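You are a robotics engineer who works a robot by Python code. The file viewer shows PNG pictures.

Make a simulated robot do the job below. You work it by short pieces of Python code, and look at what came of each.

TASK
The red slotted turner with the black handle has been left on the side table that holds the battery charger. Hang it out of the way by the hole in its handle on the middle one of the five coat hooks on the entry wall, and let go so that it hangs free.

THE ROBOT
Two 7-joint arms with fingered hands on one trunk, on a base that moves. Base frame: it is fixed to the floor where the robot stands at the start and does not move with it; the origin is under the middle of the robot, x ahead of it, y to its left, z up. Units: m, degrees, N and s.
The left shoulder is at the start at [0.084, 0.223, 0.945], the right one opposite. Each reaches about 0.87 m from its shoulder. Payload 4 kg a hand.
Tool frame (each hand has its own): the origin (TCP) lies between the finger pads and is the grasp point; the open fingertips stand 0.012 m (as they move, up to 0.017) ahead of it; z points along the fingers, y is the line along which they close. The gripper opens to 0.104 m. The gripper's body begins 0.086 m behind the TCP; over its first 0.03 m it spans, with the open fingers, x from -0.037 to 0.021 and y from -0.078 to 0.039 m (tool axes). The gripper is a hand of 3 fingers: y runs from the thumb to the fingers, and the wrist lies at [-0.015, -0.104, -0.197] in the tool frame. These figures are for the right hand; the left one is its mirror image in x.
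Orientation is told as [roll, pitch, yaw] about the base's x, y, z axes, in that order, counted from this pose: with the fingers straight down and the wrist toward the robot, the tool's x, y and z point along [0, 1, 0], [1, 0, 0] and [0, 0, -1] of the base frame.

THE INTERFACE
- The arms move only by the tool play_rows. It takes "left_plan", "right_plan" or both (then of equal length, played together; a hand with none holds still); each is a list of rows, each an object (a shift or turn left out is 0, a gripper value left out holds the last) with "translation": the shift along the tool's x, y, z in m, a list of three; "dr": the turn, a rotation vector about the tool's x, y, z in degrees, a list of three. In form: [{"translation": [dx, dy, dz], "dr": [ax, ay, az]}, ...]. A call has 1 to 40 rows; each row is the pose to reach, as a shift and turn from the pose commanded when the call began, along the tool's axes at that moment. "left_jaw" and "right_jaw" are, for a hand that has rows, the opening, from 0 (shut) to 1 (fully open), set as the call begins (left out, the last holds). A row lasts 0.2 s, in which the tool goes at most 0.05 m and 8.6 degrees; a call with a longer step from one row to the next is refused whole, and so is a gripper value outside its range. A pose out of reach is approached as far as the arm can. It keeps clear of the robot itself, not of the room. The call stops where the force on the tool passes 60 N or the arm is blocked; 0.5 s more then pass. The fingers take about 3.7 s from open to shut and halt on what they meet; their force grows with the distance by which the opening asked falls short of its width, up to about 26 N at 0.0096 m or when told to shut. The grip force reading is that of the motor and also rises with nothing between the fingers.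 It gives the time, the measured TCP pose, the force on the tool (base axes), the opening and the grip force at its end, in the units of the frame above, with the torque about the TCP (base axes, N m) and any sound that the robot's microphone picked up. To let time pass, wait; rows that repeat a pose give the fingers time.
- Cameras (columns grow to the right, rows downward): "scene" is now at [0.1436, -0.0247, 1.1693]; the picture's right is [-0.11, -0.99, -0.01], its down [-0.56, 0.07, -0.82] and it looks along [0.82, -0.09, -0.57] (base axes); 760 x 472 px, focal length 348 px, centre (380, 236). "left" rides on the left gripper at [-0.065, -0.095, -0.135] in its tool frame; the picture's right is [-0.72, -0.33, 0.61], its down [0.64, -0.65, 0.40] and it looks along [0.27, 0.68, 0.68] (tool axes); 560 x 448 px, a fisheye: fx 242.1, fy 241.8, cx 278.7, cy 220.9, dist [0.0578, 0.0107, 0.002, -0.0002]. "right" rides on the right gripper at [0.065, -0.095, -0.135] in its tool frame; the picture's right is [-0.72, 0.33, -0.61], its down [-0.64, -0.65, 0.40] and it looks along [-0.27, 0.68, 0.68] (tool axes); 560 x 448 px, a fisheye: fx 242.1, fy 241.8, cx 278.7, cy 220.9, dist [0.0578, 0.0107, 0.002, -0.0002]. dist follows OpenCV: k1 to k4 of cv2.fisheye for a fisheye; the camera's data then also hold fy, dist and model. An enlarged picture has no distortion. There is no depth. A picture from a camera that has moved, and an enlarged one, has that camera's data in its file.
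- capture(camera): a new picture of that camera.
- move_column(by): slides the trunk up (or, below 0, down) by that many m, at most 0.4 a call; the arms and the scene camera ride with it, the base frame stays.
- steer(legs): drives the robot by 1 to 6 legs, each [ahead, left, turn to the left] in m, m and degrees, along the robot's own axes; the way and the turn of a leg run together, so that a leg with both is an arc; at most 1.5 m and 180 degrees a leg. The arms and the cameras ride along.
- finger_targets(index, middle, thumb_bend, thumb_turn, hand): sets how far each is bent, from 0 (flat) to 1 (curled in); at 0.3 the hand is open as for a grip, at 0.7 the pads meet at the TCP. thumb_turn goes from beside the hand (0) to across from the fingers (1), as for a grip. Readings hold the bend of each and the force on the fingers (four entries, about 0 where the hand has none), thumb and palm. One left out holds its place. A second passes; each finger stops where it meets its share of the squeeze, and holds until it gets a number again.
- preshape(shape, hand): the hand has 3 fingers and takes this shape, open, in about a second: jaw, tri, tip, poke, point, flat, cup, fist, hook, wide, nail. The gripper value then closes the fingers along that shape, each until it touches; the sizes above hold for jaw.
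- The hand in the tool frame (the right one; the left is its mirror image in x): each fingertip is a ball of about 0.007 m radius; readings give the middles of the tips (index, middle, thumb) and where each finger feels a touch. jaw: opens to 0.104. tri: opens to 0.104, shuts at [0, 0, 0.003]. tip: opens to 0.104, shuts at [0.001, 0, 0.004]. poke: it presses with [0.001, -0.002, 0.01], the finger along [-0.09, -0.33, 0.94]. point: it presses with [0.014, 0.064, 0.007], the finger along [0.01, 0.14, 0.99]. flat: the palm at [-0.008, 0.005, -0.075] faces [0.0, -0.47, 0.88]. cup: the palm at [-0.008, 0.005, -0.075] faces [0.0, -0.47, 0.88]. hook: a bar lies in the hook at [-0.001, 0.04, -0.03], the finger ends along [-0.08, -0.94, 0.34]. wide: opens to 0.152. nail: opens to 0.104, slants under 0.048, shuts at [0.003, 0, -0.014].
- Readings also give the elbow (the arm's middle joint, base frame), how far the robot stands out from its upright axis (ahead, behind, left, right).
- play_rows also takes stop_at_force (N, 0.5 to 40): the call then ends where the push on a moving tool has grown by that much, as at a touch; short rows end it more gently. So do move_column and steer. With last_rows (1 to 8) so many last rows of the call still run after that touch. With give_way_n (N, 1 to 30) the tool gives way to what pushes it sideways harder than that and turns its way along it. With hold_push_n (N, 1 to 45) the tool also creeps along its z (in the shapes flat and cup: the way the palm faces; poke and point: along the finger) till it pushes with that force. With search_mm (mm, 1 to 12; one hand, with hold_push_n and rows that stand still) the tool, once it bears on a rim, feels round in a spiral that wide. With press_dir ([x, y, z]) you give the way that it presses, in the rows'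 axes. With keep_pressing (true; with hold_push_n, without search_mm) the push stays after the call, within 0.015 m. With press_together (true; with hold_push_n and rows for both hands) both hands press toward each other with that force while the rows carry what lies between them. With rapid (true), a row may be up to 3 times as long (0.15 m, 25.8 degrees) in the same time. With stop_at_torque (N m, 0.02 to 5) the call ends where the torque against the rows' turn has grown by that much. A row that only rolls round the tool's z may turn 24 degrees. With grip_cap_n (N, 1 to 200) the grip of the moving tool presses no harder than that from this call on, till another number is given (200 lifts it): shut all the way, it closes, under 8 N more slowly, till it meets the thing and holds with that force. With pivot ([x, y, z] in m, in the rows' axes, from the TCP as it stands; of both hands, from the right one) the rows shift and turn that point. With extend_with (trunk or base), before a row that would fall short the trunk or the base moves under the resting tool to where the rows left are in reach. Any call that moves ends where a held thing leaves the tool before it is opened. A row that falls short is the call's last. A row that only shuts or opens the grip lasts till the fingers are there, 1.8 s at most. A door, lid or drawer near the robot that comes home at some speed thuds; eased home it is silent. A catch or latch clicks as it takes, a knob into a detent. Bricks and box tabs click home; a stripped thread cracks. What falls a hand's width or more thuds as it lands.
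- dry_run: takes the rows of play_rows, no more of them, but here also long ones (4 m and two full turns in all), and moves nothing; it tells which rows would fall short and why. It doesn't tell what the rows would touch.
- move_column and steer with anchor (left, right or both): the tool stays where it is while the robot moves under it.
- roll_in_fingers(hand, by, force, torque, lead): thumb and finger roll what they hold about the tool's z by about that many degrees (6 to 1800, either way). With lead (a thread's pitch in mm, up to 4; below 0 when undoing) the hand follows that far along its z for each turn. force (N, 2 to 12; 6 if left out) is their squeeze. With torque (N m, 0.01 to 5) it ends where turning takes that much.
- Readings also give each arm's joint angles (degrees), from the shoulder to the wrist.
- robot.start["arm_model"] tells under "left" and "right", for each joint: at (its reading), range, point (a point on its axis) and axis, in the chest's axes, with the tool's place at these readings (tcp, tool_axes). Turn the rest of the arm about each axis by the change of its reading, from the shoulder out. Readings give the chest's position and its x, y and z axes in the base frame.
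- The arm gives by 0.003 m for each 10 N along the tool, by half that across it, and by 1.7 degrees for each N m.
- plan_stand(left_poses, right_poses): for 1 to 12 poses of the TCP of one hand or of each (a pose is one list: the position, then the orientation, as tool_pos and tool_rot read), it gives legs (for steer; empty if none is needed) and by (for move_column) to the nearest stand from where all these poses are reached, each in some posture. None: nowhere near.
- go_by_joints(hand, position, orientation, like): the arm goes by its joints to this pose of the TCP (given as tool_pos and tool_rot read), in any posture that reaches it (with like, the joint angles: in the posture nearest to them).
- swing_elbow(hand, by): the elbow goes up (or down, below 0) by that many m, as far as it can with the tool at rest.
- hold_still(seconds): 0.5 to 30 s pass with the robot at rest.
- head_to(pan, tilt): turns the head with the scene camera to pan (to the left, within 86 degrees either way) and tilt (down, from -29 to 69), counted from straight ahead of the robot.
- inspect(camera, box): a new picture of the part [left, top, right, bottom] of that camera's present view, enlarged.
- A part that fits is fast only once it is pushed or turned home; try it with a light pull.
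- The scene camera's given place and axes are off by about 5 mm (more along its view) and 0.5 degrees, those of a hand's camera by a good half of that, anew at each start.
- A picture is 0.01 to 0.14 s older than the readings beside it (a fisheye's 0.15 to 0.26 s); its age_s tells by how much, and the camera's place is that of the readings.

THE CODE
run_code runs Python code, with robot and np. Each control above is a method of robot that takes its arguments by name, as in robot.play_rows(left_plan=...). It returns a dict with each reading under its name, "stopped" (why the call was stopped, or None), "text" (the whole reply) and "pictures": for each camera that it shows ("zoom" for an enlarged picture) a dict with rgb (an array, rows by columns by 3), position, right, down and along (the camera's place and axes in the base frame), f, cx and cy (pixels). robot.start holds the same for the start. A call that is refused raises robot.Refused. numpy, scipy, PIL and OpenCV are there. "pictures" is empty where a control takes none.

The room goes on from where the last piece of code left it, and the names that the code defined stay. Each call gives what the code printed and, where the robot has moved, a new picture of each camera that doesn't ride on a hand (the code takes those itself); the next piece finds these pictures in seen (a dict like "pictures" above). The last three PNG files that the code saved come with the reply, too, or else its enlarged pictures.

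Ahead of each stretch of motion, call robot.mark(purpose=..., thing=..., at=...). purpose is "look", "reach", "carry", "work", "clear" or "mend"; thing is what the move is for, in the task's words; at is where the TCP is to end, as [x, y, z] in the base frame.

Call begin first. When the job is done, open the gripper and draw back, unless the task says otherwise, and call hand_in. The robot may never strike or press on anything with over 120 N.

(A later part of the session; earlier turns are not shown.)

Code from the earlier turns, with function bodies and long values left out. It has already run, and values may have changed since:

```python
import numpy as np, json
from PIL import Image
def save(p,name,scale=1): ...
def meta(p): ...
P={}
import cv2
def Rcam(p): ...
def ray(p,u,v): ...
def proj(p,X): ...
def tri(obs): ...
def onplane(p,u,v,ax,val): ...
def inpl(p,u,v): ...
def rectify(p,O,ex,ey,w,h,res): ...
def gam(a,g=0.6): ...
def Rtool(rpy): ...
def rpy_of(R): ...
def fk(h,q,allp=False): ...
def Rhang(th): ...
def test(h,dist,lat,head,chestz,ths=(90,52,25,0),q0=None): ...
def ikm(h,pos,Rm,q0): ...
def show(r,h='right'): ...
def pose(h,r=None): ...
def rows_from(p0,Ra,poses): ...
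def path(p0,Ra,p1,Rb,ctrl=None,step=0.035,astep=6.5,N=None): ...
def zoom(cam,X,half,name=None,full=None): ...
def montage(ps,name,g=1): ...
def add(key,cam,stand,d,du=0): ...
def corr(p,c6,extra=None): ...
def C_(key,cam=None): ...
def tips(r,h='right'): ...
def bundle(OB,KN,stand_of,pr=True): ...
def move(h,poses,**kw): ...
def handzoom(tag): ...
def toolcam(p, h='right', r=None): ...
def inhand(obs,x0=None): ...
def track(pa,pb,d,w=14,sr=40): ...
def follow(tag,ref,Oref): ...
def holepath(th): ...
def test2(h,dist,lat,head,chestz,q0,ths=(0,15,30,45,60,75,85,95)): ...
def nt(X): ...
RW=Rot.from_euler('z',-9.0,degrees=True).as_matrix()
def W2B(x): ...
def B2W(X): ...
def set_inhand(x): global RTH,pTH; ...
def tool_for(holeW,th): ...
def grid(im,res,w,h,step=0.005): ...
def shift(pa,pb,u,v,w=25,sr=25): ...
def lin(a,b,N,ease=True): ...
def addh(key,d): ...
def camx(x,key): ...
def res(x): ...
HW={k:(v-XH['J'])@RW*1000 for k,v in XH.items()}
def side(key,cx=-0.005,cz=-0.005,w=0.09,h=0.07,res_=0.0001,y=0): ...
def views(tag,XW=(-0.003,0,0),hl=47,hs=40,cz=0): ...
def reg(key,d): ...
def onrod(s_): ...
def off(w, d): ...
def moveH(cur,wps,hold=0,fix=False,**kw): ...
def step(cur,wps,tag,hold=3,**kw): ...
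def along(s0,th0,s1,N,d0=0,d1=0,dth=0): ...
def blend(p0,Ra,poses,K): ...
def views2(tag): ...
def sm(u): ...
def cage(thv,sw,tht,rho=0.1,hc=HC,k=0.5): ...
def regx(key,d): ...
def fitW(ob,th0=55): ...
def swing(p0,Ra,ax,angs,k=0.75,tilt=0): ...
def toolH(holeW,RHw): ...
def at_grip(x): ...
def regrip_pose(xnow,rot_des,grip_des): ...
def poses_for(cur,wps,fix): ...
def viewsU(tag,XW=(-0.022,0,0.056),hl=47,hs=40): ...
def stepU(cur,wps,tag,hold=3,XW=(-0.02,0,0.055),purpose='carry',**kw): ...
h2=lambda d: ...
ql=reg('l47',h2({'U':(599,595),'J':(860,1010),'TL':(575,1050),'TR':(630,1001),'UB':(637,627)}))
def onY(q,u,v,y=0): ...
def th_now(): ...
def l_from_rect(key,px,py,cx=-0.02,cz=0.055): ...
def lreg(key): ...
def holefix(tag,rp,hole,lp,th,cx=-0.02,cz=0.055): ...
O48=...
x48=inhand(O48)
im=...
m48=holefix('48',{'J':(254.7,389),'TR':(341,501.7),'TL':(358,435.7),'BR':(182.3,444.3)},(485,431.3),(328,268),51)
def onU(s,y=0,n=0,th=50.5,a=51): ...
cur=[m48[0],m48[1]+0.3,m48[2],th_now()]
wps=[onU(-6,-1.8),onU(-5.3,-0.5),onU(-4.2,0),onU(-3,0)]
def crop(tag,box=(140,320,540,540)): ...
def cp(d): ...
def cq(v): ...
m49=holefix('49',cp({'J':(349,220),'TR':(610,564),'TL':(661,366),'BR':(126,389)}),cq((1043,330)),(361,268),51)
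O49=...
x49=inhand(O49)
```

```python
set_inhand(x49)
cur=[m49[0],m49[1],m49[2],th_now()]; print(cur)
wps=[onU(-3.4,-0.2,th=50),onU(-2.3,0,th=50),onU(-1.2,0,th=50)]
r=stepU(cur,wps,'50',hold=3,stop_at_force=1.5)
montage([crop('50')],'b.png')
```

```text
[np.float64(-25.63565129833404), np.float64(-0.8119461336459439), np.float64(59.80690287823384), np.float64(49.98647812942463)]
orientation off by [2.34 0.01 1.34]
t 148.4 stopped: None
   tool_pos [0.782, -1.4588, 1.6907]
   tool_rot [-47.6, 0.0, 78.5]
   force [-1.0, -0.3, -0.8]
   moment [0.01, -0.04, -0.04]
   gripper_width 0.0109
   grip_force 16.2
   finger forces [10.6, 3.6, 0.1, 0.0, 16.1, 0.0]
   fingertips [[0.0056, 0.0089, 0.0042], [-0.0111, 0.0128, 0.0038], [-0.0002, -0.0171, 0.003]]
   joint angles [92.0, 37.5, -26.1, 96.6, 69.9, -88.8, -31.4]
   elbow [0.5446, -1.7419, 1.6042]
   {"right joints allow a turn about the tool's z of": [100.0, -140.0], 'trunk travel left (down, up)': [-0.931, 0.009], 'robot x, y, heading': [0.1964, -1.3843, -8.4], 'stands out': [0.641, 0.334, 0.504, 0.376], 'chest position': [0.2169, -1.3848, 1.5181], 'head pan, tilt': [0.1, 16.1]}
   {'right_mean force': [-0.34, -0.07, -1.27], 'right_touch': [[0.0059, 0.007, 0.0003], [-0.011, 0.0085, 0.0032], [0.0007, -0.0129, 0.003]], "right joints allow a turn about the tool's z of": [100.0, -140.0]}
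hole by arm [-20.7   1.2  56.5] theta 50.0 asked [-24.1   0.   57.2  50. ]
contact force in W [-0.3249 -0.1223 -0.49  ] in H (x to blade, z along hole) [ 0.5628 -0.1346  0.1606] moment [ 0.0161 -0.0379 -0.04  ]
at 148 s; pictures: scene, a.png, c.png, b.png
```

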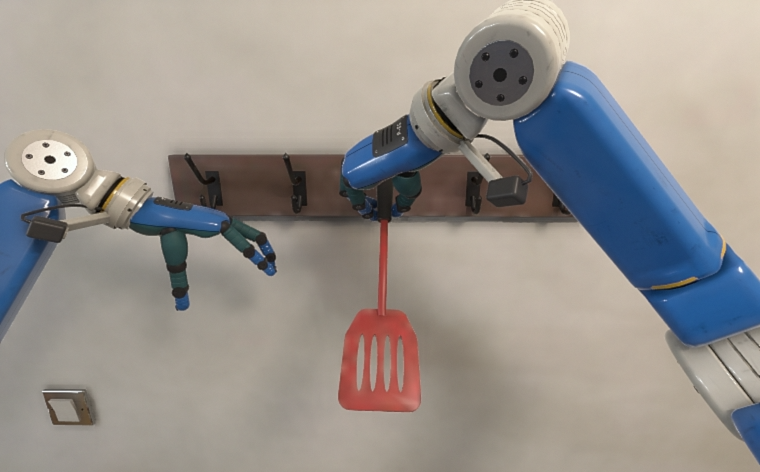

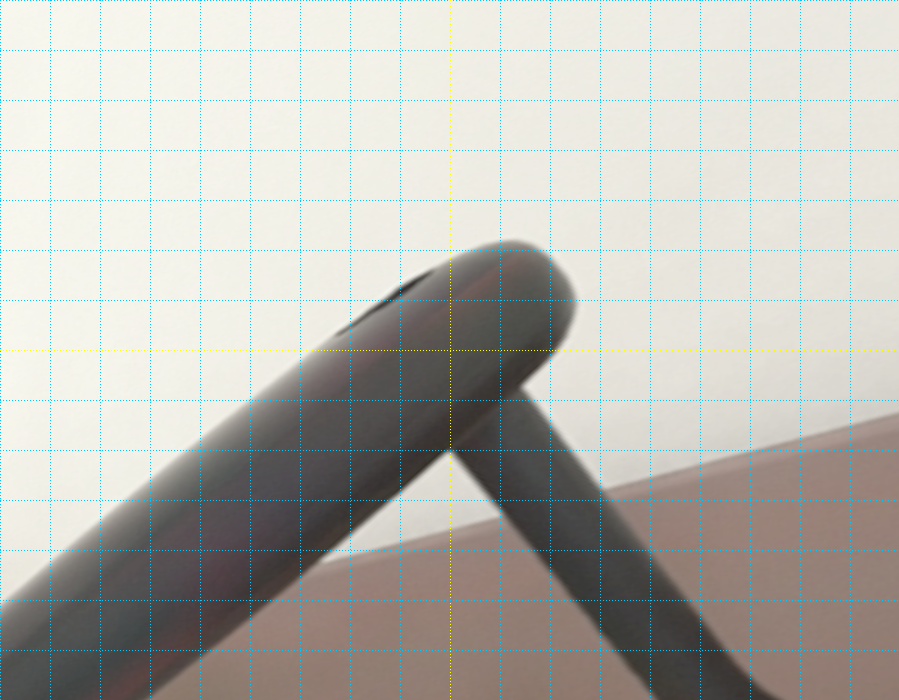

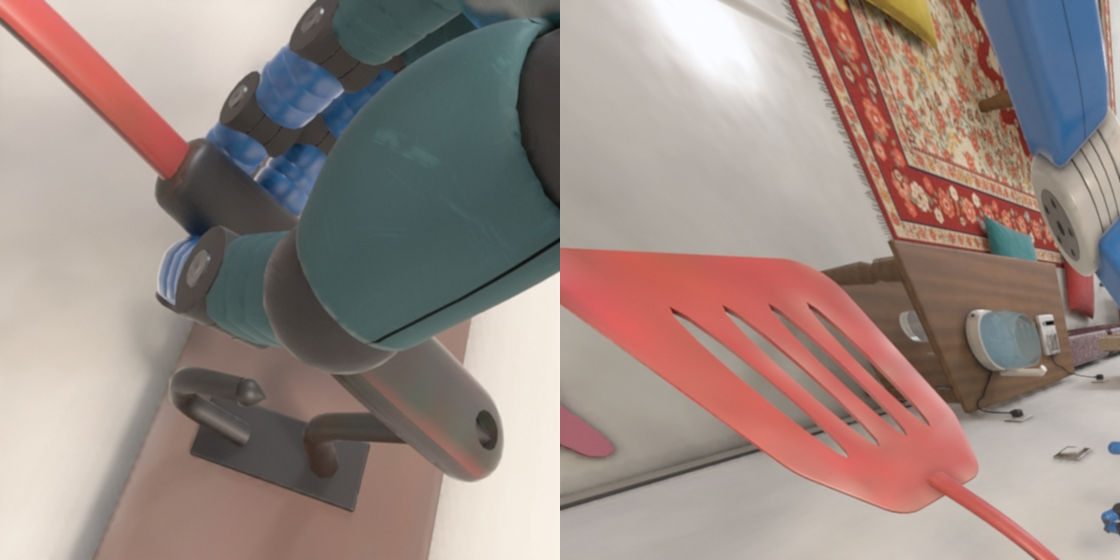

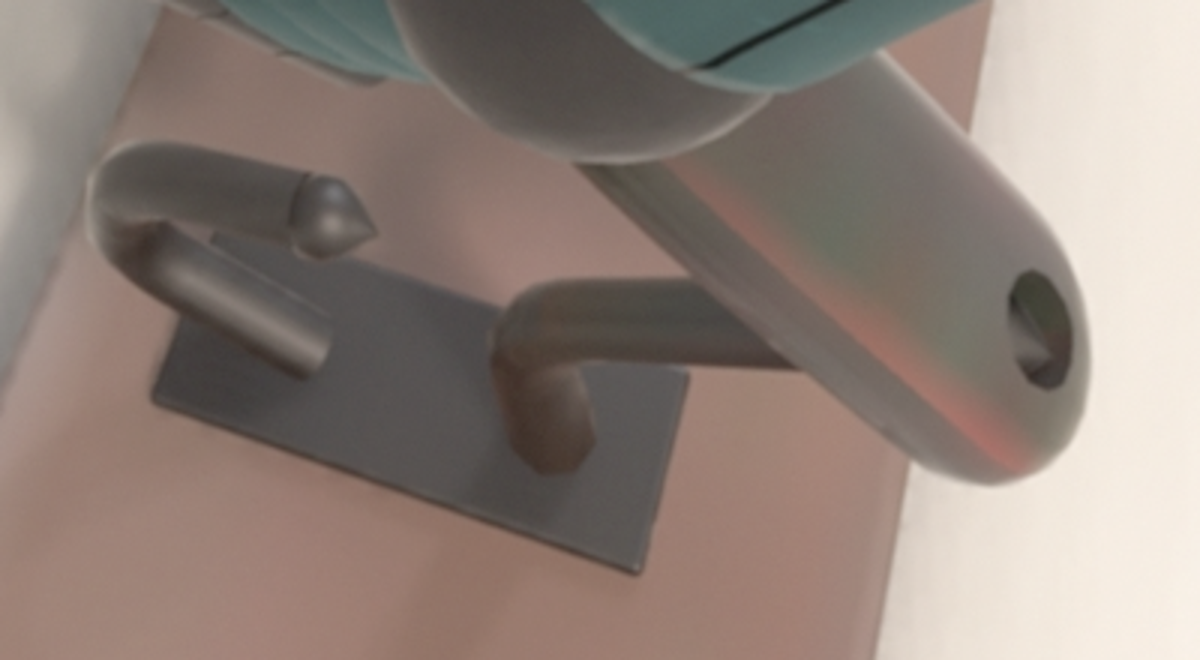

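```python
m50=holefix('50',cp({'J':(378,232),'TR':(640,576),'TL':(690,374),'BR':(151,400)}),cq((1040,330)),(385,302),50.5)
a=np.radians(51); d=m50-[-23.3,0,56.3]; s0=d@[np.cos(a),0,-np.sin(a)]; n0=d@[np.sin(a),0,np.cos(a)]
cur=[m50[0],m50[1],m50[2],th_now()]; y0=m50[1]
wps=[onU(s0+ds,y0*0.5,n0-0.4,th=50) for ds in (1.5,3.5,5.5,7)]
r=stepU(cur,wps,'51',hold=3,stop_at_force=1.5)
montage([crop('51')],'b.png')
```

```text
left offset [ 1.3  0.  -1.5] 0.994
{'J': array([0.8, 0.8]), 'TR': array([ 0.2, -0.2]), 'TL': array([-0.3, -1. ]), 'BR': array([-0.9,  0.4])}
top [-27.64  -0.27  61.17] [0.0002, 0.0002] mid [-23.69  -0.27  56.39] along -0.31 perp(up) -0.25
orientation off by [2.34 0.01 1.34]
t 149.5 stopped: stopped in row 3 (right hand): the force on the tool changed by as much as was asked; the commanded pose now lies on the row's line, as far along as the tool got
   tool_pos [0.783, -1.459, 1.6895]
   tool_rot [-47.6, 0.0, 78.5]
   force [0.2, 0.4, 0.1]
   moment [-0.03, 0.04, 0.02]
   gripper_width 0.0062
   grip_force 15.6
   finger forces [0.0, 0.0, 0.1, 0.0, 0.0, 0.0]
   fingertips [[0.0048, 0.0021, 0.0028], [-0.0111, 0.0064, 0.0007], [-0.001, -0.0054, 0.0004]]
   joint angles [91.6, 37.5, -26.2, 96.7, 69.9, -88.6, -31.6]
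   elbow [0.5406, -1.7403, 1.5996]
   {"right joints allow a turn about the tool's z of": [100.0, -140.0], 'trunk travel left (down, up)': [-0.931, 0.009], 'robot x, y, heading': [0.1964, -1.3843, -8.3], 'stands out': [0.64, 0.334, 0.505, 0.376], 'chest position': [0.2167, -1.3847, 1.5181], 'head pan, tilt': [0.1, 16.1], 'stopped in row 3 (right hand)': "the force on the tool changed by as much as was asked; the commanded pose now lies on the row's line, as far along as the tool got"}
   {"right joints allow a turn about the tool's z of": [100.0, -140.0]}
hole by arm [-19.7   1.1  55.3] theta 50.0 asked [-19.6  -0.1  50.7  50. ]
at 150 s; pictures: scene, a.png, c.png, b.png
```

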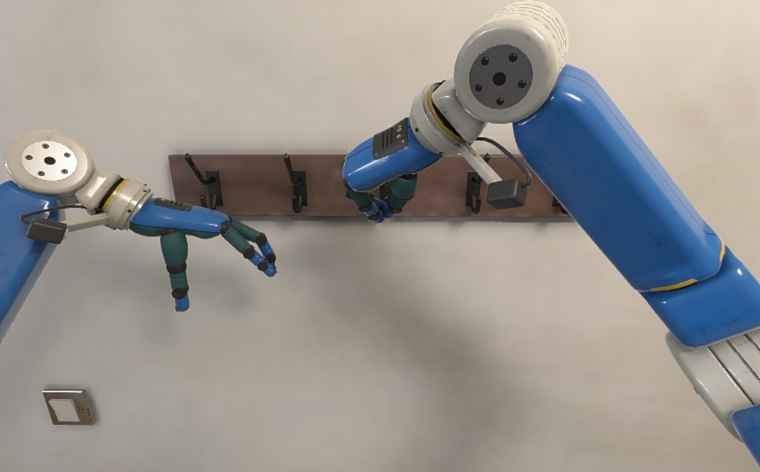

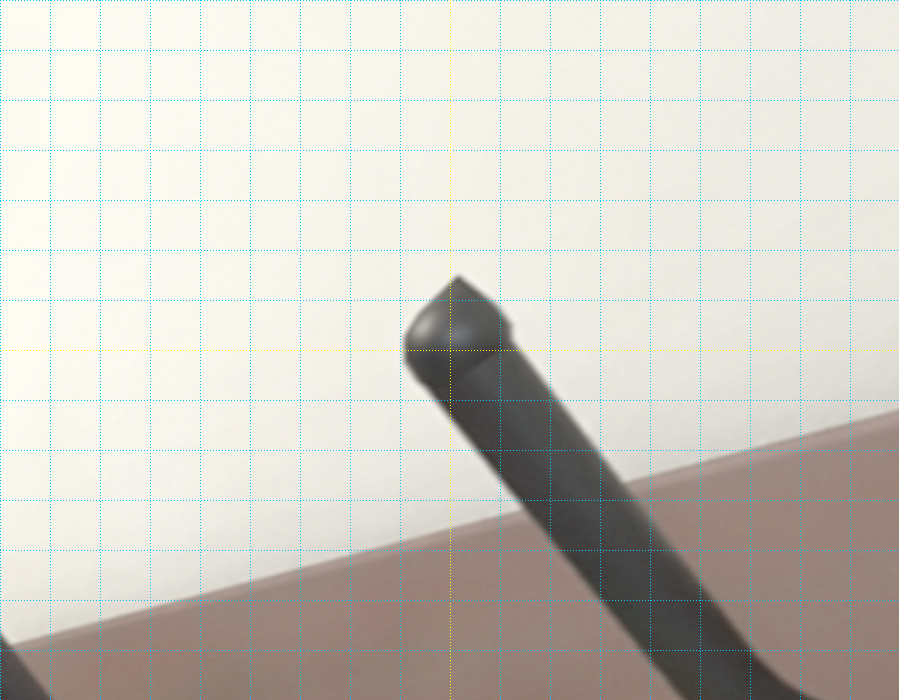

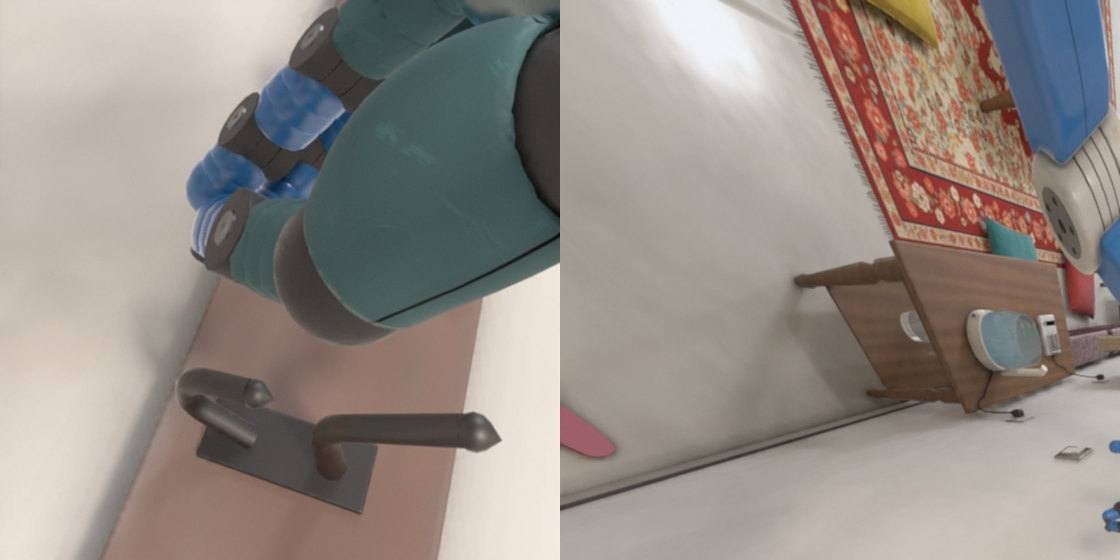

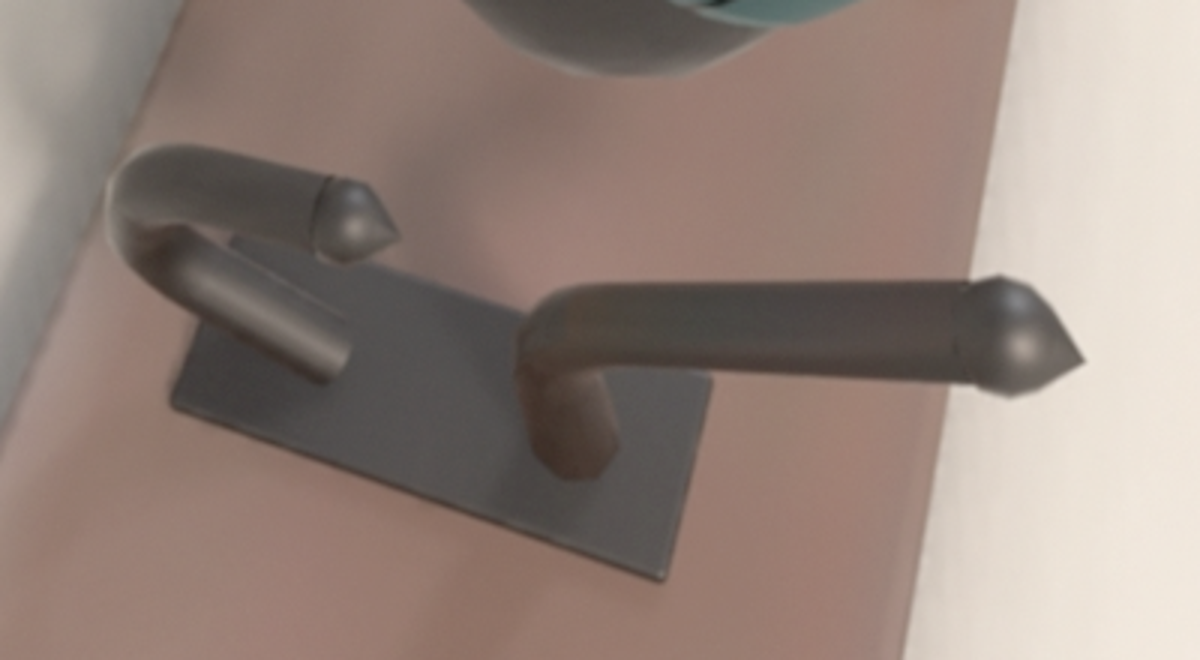

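```python
print(r['text'])
for c,n in(('right','a.png'),('left','b.png')):
    rr=robot.capture(camera=c); p=rr['pictures'][c]; p['cam']=c; P[c+'52']=p
    Image.fromarray(np.asarray(p['rgb']).astype(np.uint8)).resize((1120,896),Image.BICUBIC).save(n)
print(rr['text'])
```

```text
clock: 149.5
left_tool_pos: [0.8177, -1.2528, 1.5841]
left_tool_rot: [0.3, -16.7, -76.9]
left_force: [-0.1, 0.1, 1.3]
left_moment: [0.01, 0.0, 0.0]
left_gripper_width: 0.1039
left_grip_force: 0.0
left_shape: jaw
left_bend: [0.3, 0.3, 0.3, 0.97]
left_finger forces: [0.1, 0.0, 0.0, 0.0, 0.0, 0.0]
left_fingertips: [[-0.0062, 0.0582, 0.0028], [0.0107, 0.0591, 0.0046], [0.0, -0.0598, 0.0018]]
left_joint angles: [64.0, 53.6, -4.1, 84.1, 100.2, -96.8, -25.9]
left_elbow: [0.5876, -1.0078, 1.5003]
right_tool_pos: [0.783, -1.459, 1.6895]
right_tool_rot: [-47.6, 0.0, 78.5]
right_force: [0.2, 0.4, 0.1]
right_moment: [-0.03, 0.04, 0.02]
right_gripper_width: 0.0062
right_grip_force: 15.6
right_shape: jaw
right_bend: [0.71, 0.71, 0.67, 1.0]
right_finger forces: [0.0, 0.0, 0.1, 0.0, 0.0, 0.0]
right_fingertips: [[0.0048, 0.0021, 0.0028], [-0.0111, 0.0064, 0.0007], [-0.001, -0.0054, 0.0004]]
right_joint angles: [91.6, 37.5, -26.2, 96.7, 69.9, -88.6, -31.6]
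right_elbow: [0.5406, -1.7403, 1.5996]
right joints allow a turn about the tool's z of: [100.0, -140.0]
trunk travel left (down, up): [-0.931, 0.009]
robot x, y, heading: [0.1964, -1.3843, -8.3]
stands out: [0.64, 0.334, 0.505, 0.376]
chest position: [0.2167, -1.3847, 1.5181]
chest axes: [[0.9893, -0.1452, -0.0132], [0.1452, 0.9894, -0.0009], [0.0132, -0.001, 0.9999]]
head pan, tilt: [0.1, 16.1]
stopped in row 3 (right hand): the force on the tool changed by as much as was asked; the commanded pose now lies on the row's line, as far along as the tool got
taken
at 151 s; pictures: a.png, b.png
```

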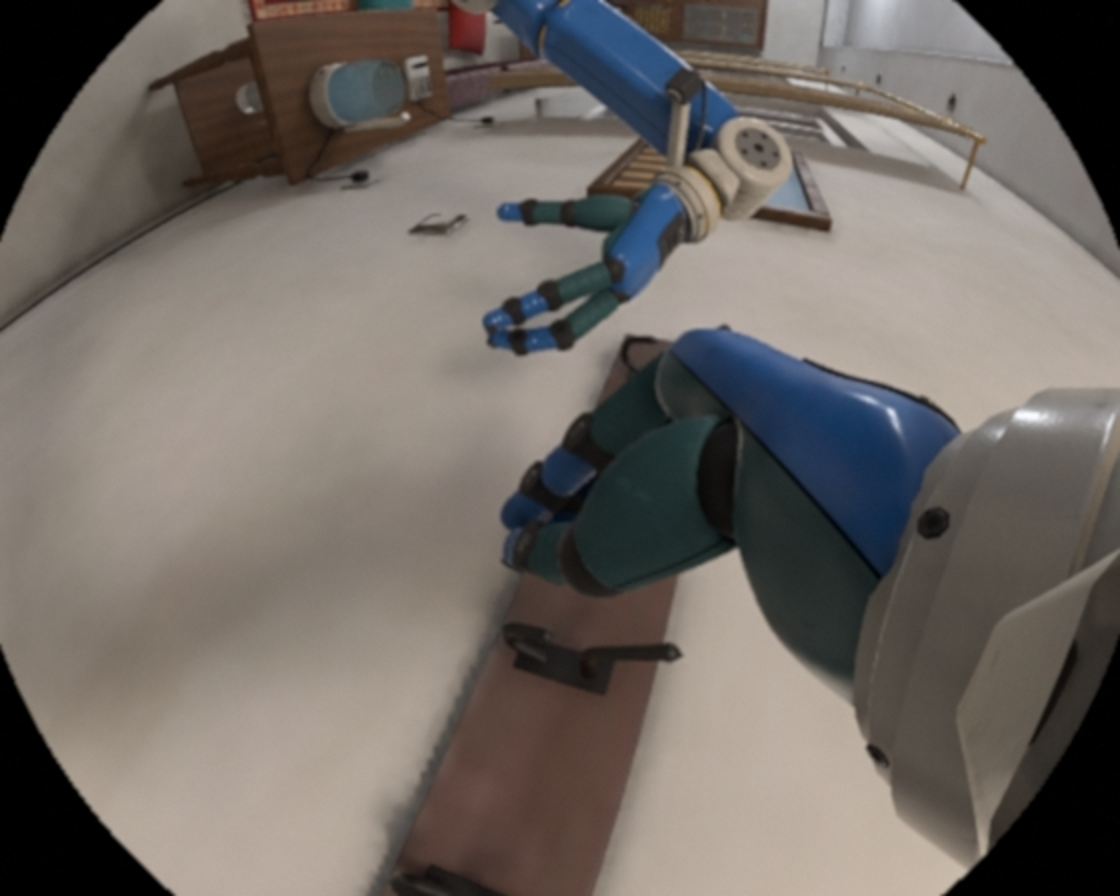

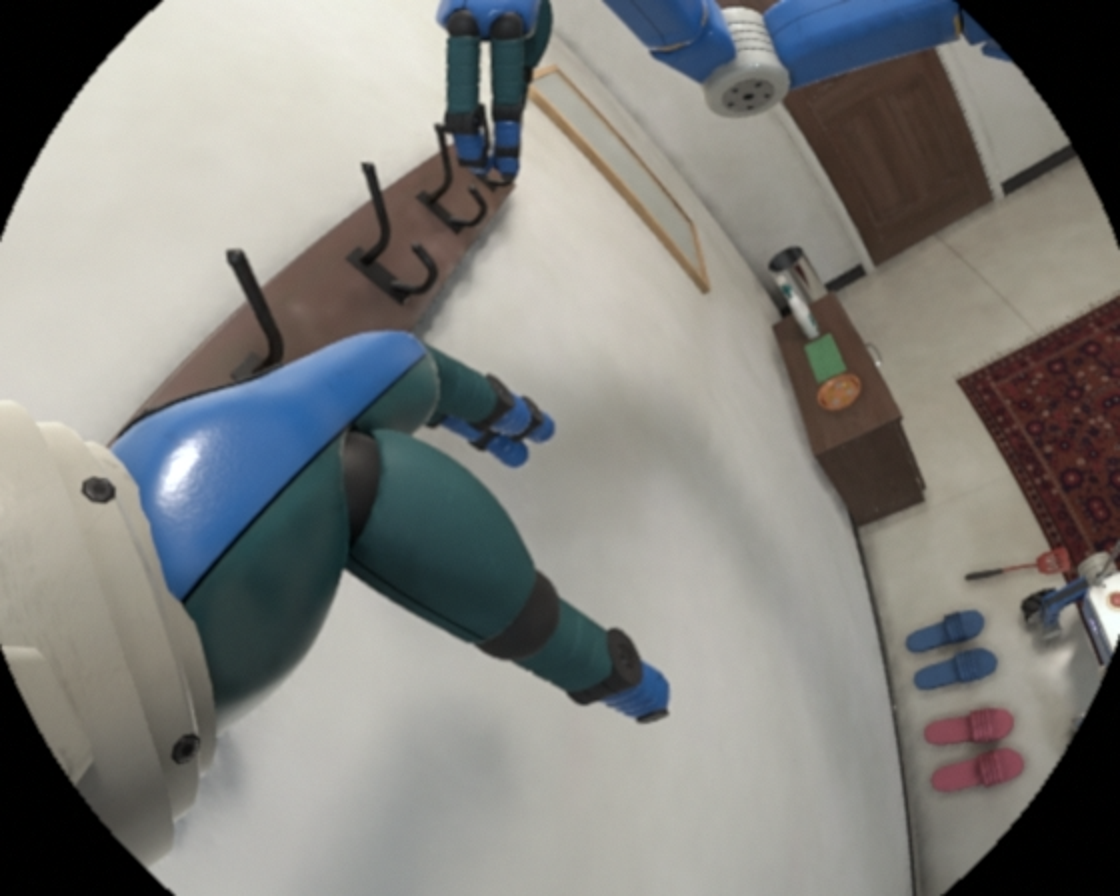

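```python
p=robot.inspect(camera='left',box=[440,250,560,410])['pictures']['zoom']; p['cam']='left'; P['l52f']=p
p2=robot.inspect(camera='left',box=[475,255,545,315])['pictures']['zoom']; p2['cam']='left'; P['l52t']=p2
montage([p,p2],'a.png',.8)
top=rectify(C_('left52'),[0.45,-1.6,0.0],[0,-1,0],[-1,0,0],1.6,1.2,0.0016)
montage([grid(gam(top,.8),0.0016,1.6,1.2,0.1)],'b.png')
print([ (k,P[k].get('cam'),np.asarray(P[k]['rgb']).shape[:2]) for k in P if 'rgb' in P[k]][:70])
print({k:v for k,v in robot.start.items() if k not in('pictures','text','arm_model')})
print(robot.start['arm_model']['right'])
```

```text
[('s0', None, (472, 760)), ('z0', None, (472, 760)), ('left0', None, (448, 560)), ('right0', None, (448, 560)), ('z0h', None, (472, 760)), ('sL', None, (472, 760)), ('sR', None, (472, 760)), ('zR', None, (472, 760)), ('zR2', None, (472, 760)), ('r0h', None, (560, 560)), ('r0a', None, (560, 560)), ('l0a', None, (560, 560)), ('s1', None, (472, 760)), ('r1h', 'right', (560, 560)), ('l1h', 'left', (560, 560)), ('s1h', 'scene', (472, 760)), ('r1a', 'right', (560, 560)), ('l1a', 'left', (560, 560)), ('s1a', 'scene', (472, 760)), ('scene2', 'scene', (472, 760)), ('left2', 'left', (448, 560)), ('right2', 'right', (448, 560)), ('r2', 'right', (560, 560)), ('l2', 'left', (560, 560)), ('s2', 'scene', (472, 760)), ('scene3', 'scene', (472, 760)), ('left3', 'left', (448, 560)), ('right3', 'right', (448, 560)), ('r3', 'right', (560, 560)), ('l3', 'left', (560, 560)), ('s3', 'scene', (472, 760)), ('r3b', 'right', (560, 560)), ('scene4', 'scene', (472, 760)), ('left4', 'left', (448, 560)), ('right4', 'right', (448, 560)), ('r4', 'right', (560, 560)), ('l4', 'left', (560, 560)), ('s4', 'scene', (472, 760)), ('scene5', 'scene', (472, 760)), ('left5', 'left', (448, 560)), ('right5', 'right',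 (448, 560)), ('r5', 'right', (560, 560)), ('l5', 'left', (560, 560)), ('s5', 'scene', (472, 760)), ('r5n', 'right', (560, 560)), ('l5n', 'left', (560, 560)), ('r5b', 'right', (560, 560)), ('l5b', 'left', (560, 560)), ('scene6', 'scene', (472, 760)), ('left6', 'left', (448, 560)), ('right6', 'right', (448, 560)), ('r6n', 'right', (560, 560)), ('r6b', 'right', (560, 560)), ('l6', 'left', (560, 560)), ('s6', 'scene', (472, 760)), ('r8n', 'right', (560, 560)), ('r8b', 'right', (560, 560)), ('l8', 'left', (560, 560)), ('s8', 'scene', (472, 760)), ('r9n', 'right', (560, 560)), ('r9b', 'right', (560, 560)), ('l9', 'left', (560, 560)), ('s9', 'scene', (472, 760)), ('r10n', 'right', (560, 560)), ('r10b', 'right', (560, 560)), ('r11n', 'right', (560, 560)), ('r11b', 'right', (560, 560)), ('sW', 'scene', (472, 760)), ('r12n', 'right', (560, 560)), ('r12b', 'right', (560, 560))]
{'stopped': None, 'clock': 0.0, 'left_tool_pos': [0.4513, 0.216, 0.8625], 'left_tool_rot': [0.2, 0.0, 0.0], 'left_force': [0.2, 0.4, 0.0], 'left_moment': [-0.01, 0.01, -0.03], 'left_gripper_width': 0.1039, 'left_grip_force': 0.1, 'left_shape': 'jaw', 'left_bend': [0.3, 0.3, 0.3, 0.97], 'left_finger forces': [0.0, 0.1, 0.1, 0.0, 0.1, 0.1], 'left_fingertips': [[-0.0062, 0.0582, 0.0028], [0.0107, 0.0591, 0.0046], [0.0, -0.0598, 0.0018]], 'left_joint angles': [39.4, 58.2, -3.9, 138.3, 63.3, -113.7, 55.2], 'left_elbow': [0.2623, 0.472, 0.8434], 'right_tool_pos': [0.5555, -0.163, 0.8075], 'right_tool_rot': [0.0, 0.0, 0.0], 'right_force': [0.9, 0.8, 0.2], 'right_moment': [-0.04, 0.01, -0.02], 'right_gripper_width': 0.1039, 'right_grip_force': 0.0, 'right_shape': 'jaw', 'right_bend': [0.3, 0.3, 0.3, 0.97], 'right_finger forces': [0.1, 0.0, 0.1, 0.0, 0.0, 0.0], 'right_fingertips': [[0.0053, 0.0585, 0.003], [-0.0109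, 0.0593, 0.0031], [-0.0003, -0.059, 0.0023]], 'right_joint angles': [44.2, 29.4, -14.1, 119.5, 29.1, -115.9, 38.1], 'right_elbow': [0.3287, -0.3417, 0.7672], 'trunk travel left (down, up)': [-0.355, 0.585], 'robot x, y, heading': [-0.0003, 0.001, -0.0], 'stands out': [0.632, 0.341, 0.54, 0.424], 'chest position': [0.002, -0.0111, 0.9423], 'chest axes': [[1.0, 0.0, -0.0024], [0.0, 0.9999, 0.0122], [0.0024, -0.0122, 0.9999]], 'head pan, tilt': [-6.5, 34.3]}
{'at': [44.23, 29.38, -14.15, 119.53, 29.1, -115.93, 38.14], 'range': [[-66.0, 170.0], [-23.0, 147.0], [-147.0, 147.0], [2.0, 144.0], [-164.0, 164.0], [-115.0, 115.0], [-172.0, 172.0]], 'point': [[0.0677, -0.1435, 0.0004], [0.0821, -0.2117, 0.0068], [0.1477, -0.2516, -0.0508], [0.3227, -0.3322, -0.1691], [0.3818, -0.278, -0.0987], [0.4466, -0.1531, 0.0673], [0.48, -0.1542, 0.0236]], 'axis': [[-0.0007, -0.9516, 0.3072], [-0.715, -0.2143, -0.6655], [0.6832, -0.4162, -0.6], [0.0308, -0.8045, 0.5931], [0.298, 0.5738, 0.7628], [0.4909, -0.7775, 0.3931], [0.6059, -0.0195, -0.7953]], 'slides': [False, False, False, False, False, False, False], 'tcp': [0.5521, -0.1428, -0.1297], 'tool_axes': [[0.0005, 0.9997, -0.0241], [1.0, -0.0003, 0.0052], [0.0052, -0.0241, -0.9997]]}
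at 151 s; pictures: a.png, b.png
```

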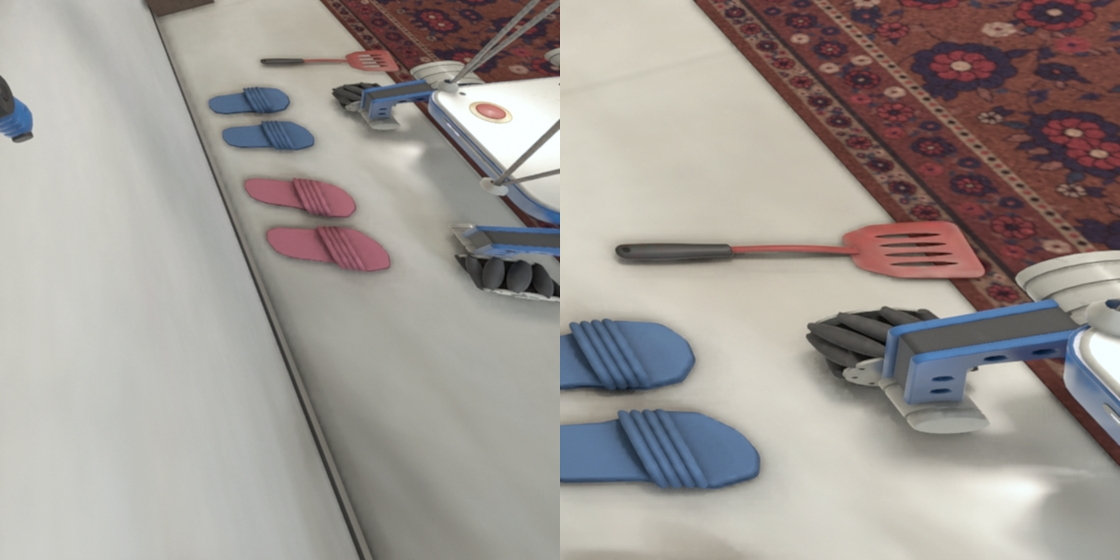

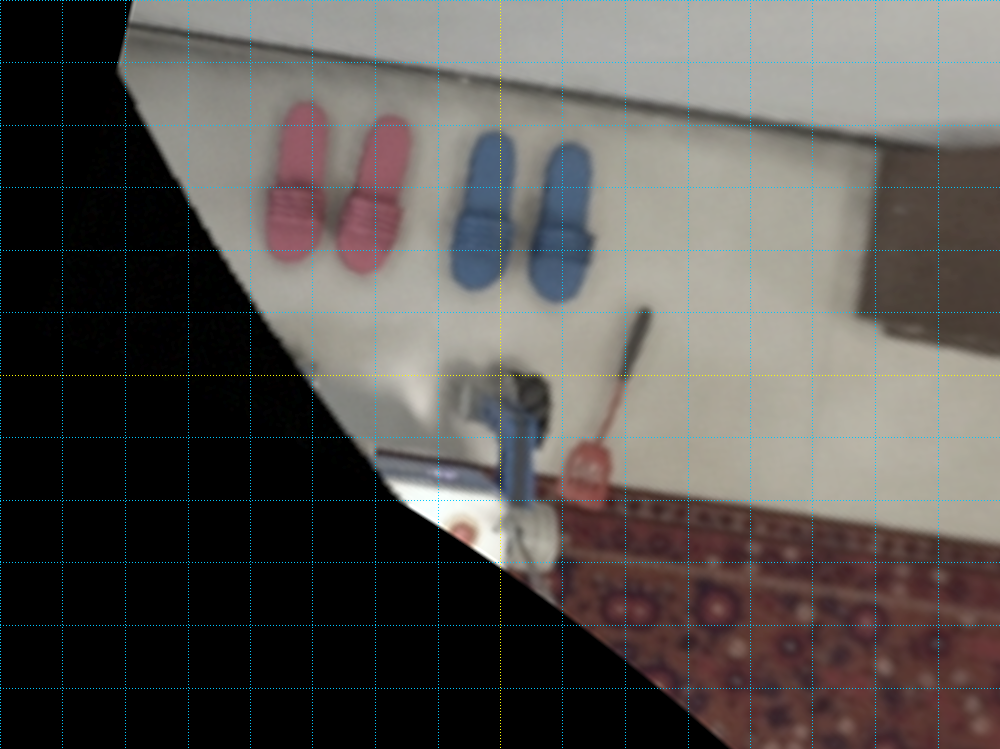

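```python
import linecache
ks=sorted([k for k in linecache.cache if k.startswith('code')],key=lambda k:int(k[4:]))
out=''
for k in ks:
    src=''.join(linecache.cache[k][2])
    if int(k[4:])<40 and any(t in src for t in('move(','play_rows','step(','steer','move_column','finger_targets','preshape')):
        out+='##### '+k+'\n'+src[:1100]+'\n'
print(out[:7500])
```

```text
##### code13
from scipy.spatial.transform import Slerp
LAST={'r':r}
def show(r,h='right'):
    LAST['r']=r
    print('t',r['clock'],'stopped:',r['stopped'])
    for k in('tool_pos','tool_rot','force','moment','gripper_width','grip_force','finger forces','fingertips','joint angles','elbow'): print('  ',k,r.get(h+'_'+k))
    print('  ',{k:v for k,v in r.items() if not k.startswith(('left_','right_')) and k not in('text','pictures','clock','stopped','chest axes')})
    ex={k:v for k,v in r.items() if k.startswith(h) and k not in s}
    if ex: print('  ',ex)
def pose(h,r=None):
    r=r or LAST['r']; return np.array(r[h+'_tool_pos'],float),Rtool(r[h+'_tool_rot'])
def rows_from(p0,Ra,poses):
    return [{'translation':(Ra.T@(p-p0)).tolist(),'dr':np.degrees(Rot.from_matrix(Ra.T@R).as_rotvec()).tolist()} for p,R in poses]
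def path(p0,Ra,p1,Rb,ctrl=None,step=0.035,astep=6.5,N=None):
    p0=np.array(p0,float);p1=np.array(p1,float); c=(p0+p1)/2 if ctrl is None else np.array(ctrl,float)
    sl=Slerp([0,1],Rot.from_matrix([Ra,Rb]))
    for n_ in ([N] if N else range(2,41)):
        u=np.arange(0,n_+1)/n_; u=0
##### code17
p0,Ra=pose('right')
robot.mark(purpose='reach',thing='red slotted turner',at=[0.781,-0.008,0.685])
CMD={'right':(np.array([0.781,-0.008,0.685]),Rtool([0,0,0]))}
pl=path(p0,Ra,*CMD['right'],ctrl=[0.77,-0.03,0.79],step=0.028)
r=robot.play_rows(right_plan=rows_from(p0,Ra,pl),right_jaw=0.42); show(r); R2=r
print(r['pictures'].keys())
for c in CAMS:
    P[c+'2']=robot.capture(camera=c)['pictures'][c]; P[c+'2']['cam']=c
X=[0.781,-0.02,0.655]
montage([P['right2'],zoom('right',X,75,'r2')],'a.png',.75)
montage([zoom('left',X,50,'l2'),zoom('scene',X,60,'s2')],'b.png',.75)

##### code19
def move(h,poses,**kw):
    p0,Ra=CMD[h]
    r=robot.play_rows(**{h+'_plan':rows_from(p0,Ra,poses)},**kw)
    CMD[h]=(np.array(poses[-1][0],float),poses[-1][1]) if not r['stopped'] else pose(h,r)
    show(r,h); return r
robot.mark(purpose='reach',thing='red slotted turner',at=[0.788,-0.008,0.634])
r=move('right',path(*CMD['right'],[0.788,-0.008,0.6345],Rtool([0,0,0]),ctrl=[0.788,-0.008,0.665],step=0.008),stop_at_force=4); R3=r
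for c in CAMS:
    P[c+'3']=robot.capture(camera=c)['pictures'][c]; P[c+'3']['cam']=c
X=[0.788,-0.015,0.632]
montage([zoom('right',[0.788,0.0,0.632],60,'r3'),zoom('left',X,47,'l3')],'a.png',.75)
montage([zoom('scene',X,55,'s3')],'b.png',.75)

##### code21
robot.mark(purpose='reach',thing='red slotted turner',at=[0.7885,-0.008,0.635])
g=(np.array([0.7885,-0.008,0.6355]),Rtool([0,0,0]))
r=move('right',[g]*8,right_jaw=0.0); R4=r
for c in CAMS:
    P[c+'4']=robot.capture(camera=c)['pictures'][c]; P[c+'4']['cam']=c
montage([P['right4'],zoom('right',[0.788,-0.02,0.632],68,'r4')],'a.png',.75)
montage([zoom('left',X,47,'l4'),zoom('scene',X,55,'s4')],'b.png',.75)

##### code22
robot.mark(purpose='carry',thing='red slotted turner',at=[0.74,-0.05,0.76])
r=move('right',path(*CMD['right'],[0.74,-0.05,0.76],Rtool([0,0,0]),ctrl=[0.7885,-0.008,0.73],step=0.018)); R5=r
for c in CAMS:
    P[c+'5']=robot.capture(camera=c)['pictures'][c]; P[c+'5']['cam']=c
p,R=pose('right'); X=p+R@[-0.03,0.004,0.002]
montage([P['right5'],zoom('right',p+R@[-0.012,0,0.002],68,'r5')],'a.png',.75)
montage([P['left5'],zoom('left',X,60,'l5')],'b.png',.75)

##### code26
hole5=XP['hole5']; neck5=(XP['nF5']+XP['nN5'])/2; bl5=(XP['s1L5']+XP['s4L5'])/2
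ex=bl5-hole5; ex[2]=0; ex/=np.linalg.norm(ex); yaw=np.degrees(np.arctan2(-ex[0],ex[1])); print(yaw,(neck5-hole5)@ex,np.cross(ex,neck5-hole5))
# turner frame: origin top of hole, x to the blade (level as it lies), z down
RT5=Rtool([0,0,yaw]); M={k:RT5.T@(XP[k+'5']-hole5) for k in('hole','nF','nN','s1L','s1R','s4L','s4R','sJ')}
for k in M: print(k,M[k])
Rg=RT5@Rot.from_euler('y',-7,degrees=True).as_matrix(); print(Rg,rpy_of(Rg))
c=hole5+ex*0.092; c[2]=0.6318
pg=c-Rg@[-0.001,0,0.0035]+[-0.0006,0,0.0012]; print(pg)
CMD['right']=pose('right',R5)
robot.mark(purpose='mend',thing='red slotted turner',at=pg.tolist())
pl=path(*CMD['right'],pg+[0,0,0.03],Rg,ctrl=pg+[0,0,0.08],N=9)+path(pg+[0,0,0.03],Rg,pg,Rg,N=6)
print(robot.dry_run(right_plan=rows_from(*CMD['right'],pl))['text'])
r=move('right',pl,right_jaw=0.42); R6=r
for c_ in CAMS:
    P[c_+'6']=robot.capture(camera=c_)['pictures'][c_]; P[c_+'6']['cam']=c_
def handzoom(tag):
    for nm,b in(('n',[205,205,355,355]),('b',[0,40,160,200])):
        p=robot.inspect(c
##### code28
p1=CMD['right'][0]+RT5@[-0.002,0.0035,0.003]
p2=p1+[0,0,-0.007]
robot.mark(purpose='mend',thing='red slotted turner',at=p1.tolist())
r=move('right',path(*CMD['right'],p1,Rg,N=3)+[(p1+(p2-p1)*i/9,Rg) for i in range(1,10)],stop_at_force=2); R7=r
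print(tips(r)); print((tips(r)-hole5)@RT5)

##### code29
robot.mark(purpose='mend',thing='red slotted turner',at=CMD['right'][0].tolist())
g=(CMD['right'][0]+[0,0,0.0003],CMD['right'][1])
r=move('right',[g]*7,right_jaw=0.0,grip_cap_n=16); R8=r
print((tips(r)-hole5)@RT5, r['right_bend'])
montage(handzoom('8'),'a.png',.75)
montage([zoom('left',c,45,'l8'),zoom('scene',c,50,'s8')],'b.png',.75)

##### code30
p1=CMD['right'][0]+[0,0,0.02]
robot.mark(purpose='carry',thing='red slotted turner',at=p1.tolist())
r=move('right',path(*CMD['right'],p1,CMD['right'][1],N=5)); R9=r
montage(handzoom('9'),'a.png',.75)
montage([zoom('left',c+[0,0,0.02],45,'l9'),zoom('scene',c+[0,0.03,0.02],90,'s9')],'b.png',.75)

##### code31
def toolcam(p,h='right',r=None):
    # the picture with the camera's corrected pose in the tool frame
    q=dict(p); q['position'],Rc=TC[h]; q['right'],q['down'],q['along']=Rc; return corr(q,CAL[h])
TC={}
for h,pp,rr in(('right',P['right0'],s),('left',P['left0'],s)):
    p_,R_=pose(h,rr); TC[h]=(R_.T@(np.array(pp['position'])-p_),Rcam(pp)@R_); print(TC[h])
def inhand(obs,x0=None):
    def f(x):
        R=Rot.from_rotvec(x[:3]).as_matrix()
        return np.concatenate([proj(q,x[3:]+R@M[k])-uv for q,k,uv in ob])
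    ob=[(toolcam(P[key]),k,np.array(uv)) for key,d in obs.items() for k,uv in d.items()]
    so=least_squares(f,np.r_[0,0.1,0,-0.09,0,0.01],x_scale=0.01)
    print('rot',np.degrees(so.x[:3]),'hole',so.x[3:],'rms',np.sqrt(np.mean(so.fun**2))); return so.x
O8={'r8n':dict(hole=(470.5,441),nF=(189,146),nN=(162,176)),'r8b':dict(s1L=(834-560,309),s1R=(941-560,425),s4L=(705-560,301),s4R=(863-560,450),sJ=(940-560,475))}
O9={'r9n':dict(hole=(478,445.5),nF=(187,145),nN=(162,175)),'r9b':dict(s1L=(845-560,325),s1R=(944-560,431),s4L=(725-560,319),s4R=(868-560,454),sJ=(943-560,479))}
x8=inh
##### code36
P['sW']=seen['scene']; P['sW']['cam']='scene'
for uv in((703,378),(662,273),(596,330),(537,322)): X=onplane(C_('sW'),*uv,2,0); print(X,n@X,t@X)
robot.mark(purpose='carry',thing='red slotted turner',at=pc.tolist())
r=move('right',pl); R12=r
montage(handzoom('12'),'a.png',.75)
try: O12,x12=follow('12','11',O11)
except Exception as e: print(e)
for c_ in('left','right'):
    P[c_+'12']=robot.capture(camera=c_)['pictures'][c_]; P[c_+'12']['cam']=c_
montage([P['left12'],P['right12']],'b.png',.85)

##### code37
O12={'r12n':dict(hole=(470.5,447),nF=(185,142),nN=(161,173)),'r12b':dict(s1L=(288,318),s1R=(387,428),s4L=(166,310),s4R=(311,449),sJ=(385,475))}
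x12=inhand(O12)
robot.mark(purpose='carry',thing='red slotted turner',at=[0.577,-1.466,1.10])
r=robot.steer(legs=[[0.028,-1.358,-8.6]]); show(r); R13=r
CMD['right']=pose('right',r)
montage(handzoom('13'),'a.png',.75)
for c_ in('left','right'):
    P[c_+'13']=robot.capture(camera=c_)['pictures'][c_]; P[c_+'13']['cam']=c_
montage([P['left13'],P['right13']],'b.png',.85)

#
at 151 s; pictures: none, as the robot has not moved
```

```python
print(out[7500:13000])
import types
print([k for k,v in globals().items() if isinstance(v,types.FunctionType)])
```

```text
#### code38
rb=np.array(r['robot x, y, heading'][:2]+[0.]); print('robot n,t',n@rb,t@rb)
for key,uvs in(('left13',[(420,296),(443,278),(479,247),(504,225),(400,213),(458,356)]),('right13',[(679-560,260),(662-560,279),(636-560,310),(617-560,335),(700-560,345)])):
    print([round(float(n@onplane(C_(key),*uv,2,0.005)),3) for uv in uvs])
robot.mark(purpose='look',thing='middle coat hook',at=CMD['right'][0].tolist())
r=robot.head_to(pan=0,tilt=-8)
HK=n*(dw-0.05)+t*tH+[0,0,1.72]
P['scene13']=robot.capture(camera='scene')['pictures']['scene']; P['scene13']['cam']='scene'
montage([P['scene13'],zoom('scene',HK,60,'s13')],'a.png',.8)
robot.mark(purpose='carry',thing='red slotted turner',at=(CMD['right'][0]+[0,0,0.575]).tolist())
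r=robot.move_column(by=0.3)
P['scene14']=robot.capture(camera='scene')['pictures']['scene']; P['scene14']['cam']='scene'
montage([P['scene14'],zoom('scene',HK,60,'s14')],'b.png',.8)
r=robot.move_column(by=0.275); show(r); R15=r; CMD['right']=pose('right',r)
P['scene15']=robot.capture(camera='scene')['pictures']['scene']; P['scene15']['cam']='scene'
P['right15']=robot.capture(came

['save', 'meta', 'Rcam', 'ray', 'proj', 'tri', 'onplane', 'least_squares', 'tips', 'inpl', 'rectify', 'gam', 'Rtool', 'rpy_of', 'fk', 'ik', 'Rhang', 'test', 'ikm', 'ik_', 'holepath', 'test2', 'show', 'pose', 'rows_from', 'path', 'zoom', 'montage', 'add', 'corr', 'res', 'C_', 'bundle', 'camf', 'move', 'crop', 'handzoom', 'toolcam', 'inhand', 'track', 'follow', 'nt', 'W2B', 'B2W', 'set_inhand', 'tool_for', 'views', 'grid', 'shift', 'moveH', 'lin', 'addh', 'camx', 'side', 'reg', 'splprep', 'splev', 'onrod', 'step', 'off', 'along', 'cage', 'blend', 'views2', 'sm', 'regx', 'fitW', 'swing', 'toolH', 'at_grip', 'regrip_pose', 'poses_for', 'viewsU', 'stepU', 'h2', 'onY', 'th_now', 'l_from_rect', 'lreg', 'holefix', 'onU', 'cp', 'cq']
at 151 s; pictures: none, as the robot has not moved
```

```python
from PIL import ImageDraw
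def lregq(key):
    A=rectify(ql,W2B([0.028,0,0.017]),RW[:,0],[0,0,-1],0.04,0.02,0.0001).mean(2).astype(np.float32)
    A=rectify(qref,W2B([0.030,0,0.008]),RW[:,0],[0,0,-1],0.03,0.03,0.0001).mean(2).astype(np.float32)
    B=rectify(C_(key),W2B([0.030,0,0.008]),RW[:,0],[0,0,-1],0.042,0.042,0.0001).mean(2).astype(np.float32)
    m=cv2.matchTemplate(B,A,cv2.TM_CCOEFF_NORMED); _,v,_,loc=cv2.minMaxLoc(m)
    off=np.array([loc[0]-60,0,-(loc[1]-60)])*1e-4
    q=dict(C_(key)); q['position']=np.array(q['position'])-RW@off; return q
qref=dict(C_('l45')); qref['position']=np.array(qref['position'])-RW@np.array([0.0016,0,-0.0015])
def tile(key):
    im=Image.fromarray(grid(gam(rectify(lregq(key),W2B([0.005,0,-0.02]),RW[:,0],[0,0,-1],0.07,0.06,0.0002),.7),0.0002,0.07,0.06,0.01)); ImageDraw.Draw(im).text((5,5),key,fill=(255,255,0)); return np.asarray(im)
keys=['l%d'%i for i in range(18,44)]
for nm,kk in(('a.png',keys[:12]),('b.png',keys[12:24])):
    T_=[tile(k) for k in kk]; Image.fromarray(np.vstack([np.hstack(T_[i:i+4]) for i in(0,4,8)])).save(nm)
for i in range(18,45):
    rr=globals().get('R%d'%i)
    if isinstance(rr,dict): print(i,rr['clock'],np.array(rr.get('right_mean force',[np.nan]*3))@RW+[0,0,0.78],np.array(rr['right_moment'])@RW,rr['right_finger forces'],rr['right_tool_rot'],(rr['stopped'] or '')[:30])
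```

```text
19 65.8 [nan nan nan] [-0.0301 -0.0655  0.    ] [9.1, 8.0, 0.0, 0.0, 17.1, 0.0] [-14.8, -2.0, 82.8] 
20 67.6 [nan nan nan] [-0.0187 -0.0738 -0.01  ] [8.2, 8.3, 0.1, 0.0, 16.8, 0.1] [-14.4, -0.2, 83.2] 
21 68.4 [nan nan nan] [ 0.0016 -0.0099 -0.02  ] [8.5, 8.3, 0.1, 0.1, 17.0, 0.0] [-14.4, -0.5, 82.7] 
23 70.0 [nan nan nan] [-0.0218 -0.0541  0.03  ] [9.1, 8.1, 0.1, 0.0, 17.3, 0.0] [-15.0, -0.8, 82.1] 
24 71.9 [nan nan nan] [-0.014  -0.1035  0.01  ] [9.2, 9.1, 0.1, 0.0, 17.7, 0.0] [-19.7, -0.6, 81.8] 
26 74.2 [nan nan nan] [-0.0072 -0.0821  0.06  ] [9.4, 8.8, 0.0, 0.0, 17.9, 0.0] [-20.5, -0.8, 82.4] 
27 75.8 [0.9148 0.2968 0.39  ] [ 0.0063 -0.0395  0.04  ] [9.4, 8.7, 0.0, 0.1, 17.8, 0.0] [-25.3, -0.7, 82.4] 
28 78.4 [nan nan nan] [ 0.0067  0.0213 -0.03  ] [0.0, 0.1, 0.0, 0.1, 0.0, 0.0] [-52.5, -0.3, 82.5] stopped in row 12 (right hand)
29 79.0 [-0.0629 -0.0505  0.82  ] [-0.0182 -0.013  -0.02  ] [0.2, 0.0, 0.0, 0.0, 0.3, 0.0] [-52.4, -0.3, 82.5] 
30 85.7 [0.2864 0.0454 0.38  ] [0.0052 0.0312 0.    ] [0.0, 0.0, 0.0, 0.0, 0.0, 0.1] [-52.5, -0.3, 82.5] 
31 91.0 [0.4273 0.179  0.84  ] [-0.0094  0.0593  0.02  ] [0.0, 0.1, 0.0, 0.1, 0.1, 0.0] [-52.4, -0.6, 82.3] 
32 96.3 [-0.8854  0.0926 -0.34  ] [-0.0083 -0.0114 -0.02  ] [1.7, 0.1, 0.0, 0.1, 0.0, 0.0] [-34.8, -0.1, 85.0] 
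33 101.4 [ 0.4493 -0.3439  0.77  ] [-0.0166 -0.0229  0.01  ] [0.0, 0.1, 0.1, 0.0, 0.1, 0.0] [-47.2, 18.6, 108.9] 
34 104.2 [nan nan nan] [-0.0323  0.0759  0.01  ] [0.0, 0.1, 0.1, 0.0, 0.0, 2.0] [-47.1, 18.6, 109.0] stopped in row 11 (right hand)
35 108.0 [-0.9501 -0.3935  2.21  ] [-0.0328  0.0151  0.05  ] [0.0, 0.1, 0.0, 0.0, 0.6, 1.2] [-49.4, 0.8, 79.9] 
36 114.1 [ 0.4326 -0.1745  0.37  ] [-0.013   0.0182 -0.03  ] [0.6, 0.1, 0.1, 0.0, 0.1, 0.0] [-36.6, -0.5, 82.4] 
37 118.1 [-0.1034 -0.1784  0.77  ] [-0.0177  0.0478  0.01  ] [0.0, 0.0, 0.1, 0.0, 0.0, 0.1] [-39.0, -1.3, 79.8] 
38 119.9 [ 0.0406 -0.0644  0.97  ] [ 0.    0.   -0.02] [10.9, 4.6, 0.0, 0.0, 15.7, 0.0] [-40.5, 1.4, 78.0] 
39 122.4 [-0.395  -0.2549 -0.3   ] [-0.0036 -0.0411 -0.05  ] [10.6, 4.9, 0.0, 0.0, 15.7, 0.1] [-25.2, -1.0, 82.5] 
40 123.7 [0.1383 0.0219 0.03  ] [-0.0021 -0.0509  0.    ] [10.2, 5.3, 0.0, 0.1, 15.7, 0.0] [-22.2, -1.0, 82.3] 
41 125.0 [ 0.2169 -0.2188  0.16  ] [-0.0005 -0.0608  0.    ] [15.3, 6.7, 0.0, 0.0, 22.3, 0.1] [-22.2, -1.2, 82.4] 
42 129.0 [0.107  0.2194 0.47  ] [-0.0426  0.0135 -0.03  ] [0.1, 0.1, 0.0, 0.0, 0.0, 0.0] [-33.3, -0.8, 83.0] 
43 133.5 [ 0.0427 -0.2059  0.76  ] [ 0.0447  0.0375 -0.04  ] [10.4, 4.2, 0.1, 0.0, 16.1, 0.0] [-40.9, -0.9, 81.2] 
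44 136.0 [ 0.9063 -0.3526  0.29  ] [-0.0166 -0.0229 -0.03  ] [10.5, 4.9, 0.0, 0.1, 16.3, 0.0] [-28.2, -0.7, 81.2]
at 151 s; pictures: a.png, b.png
```

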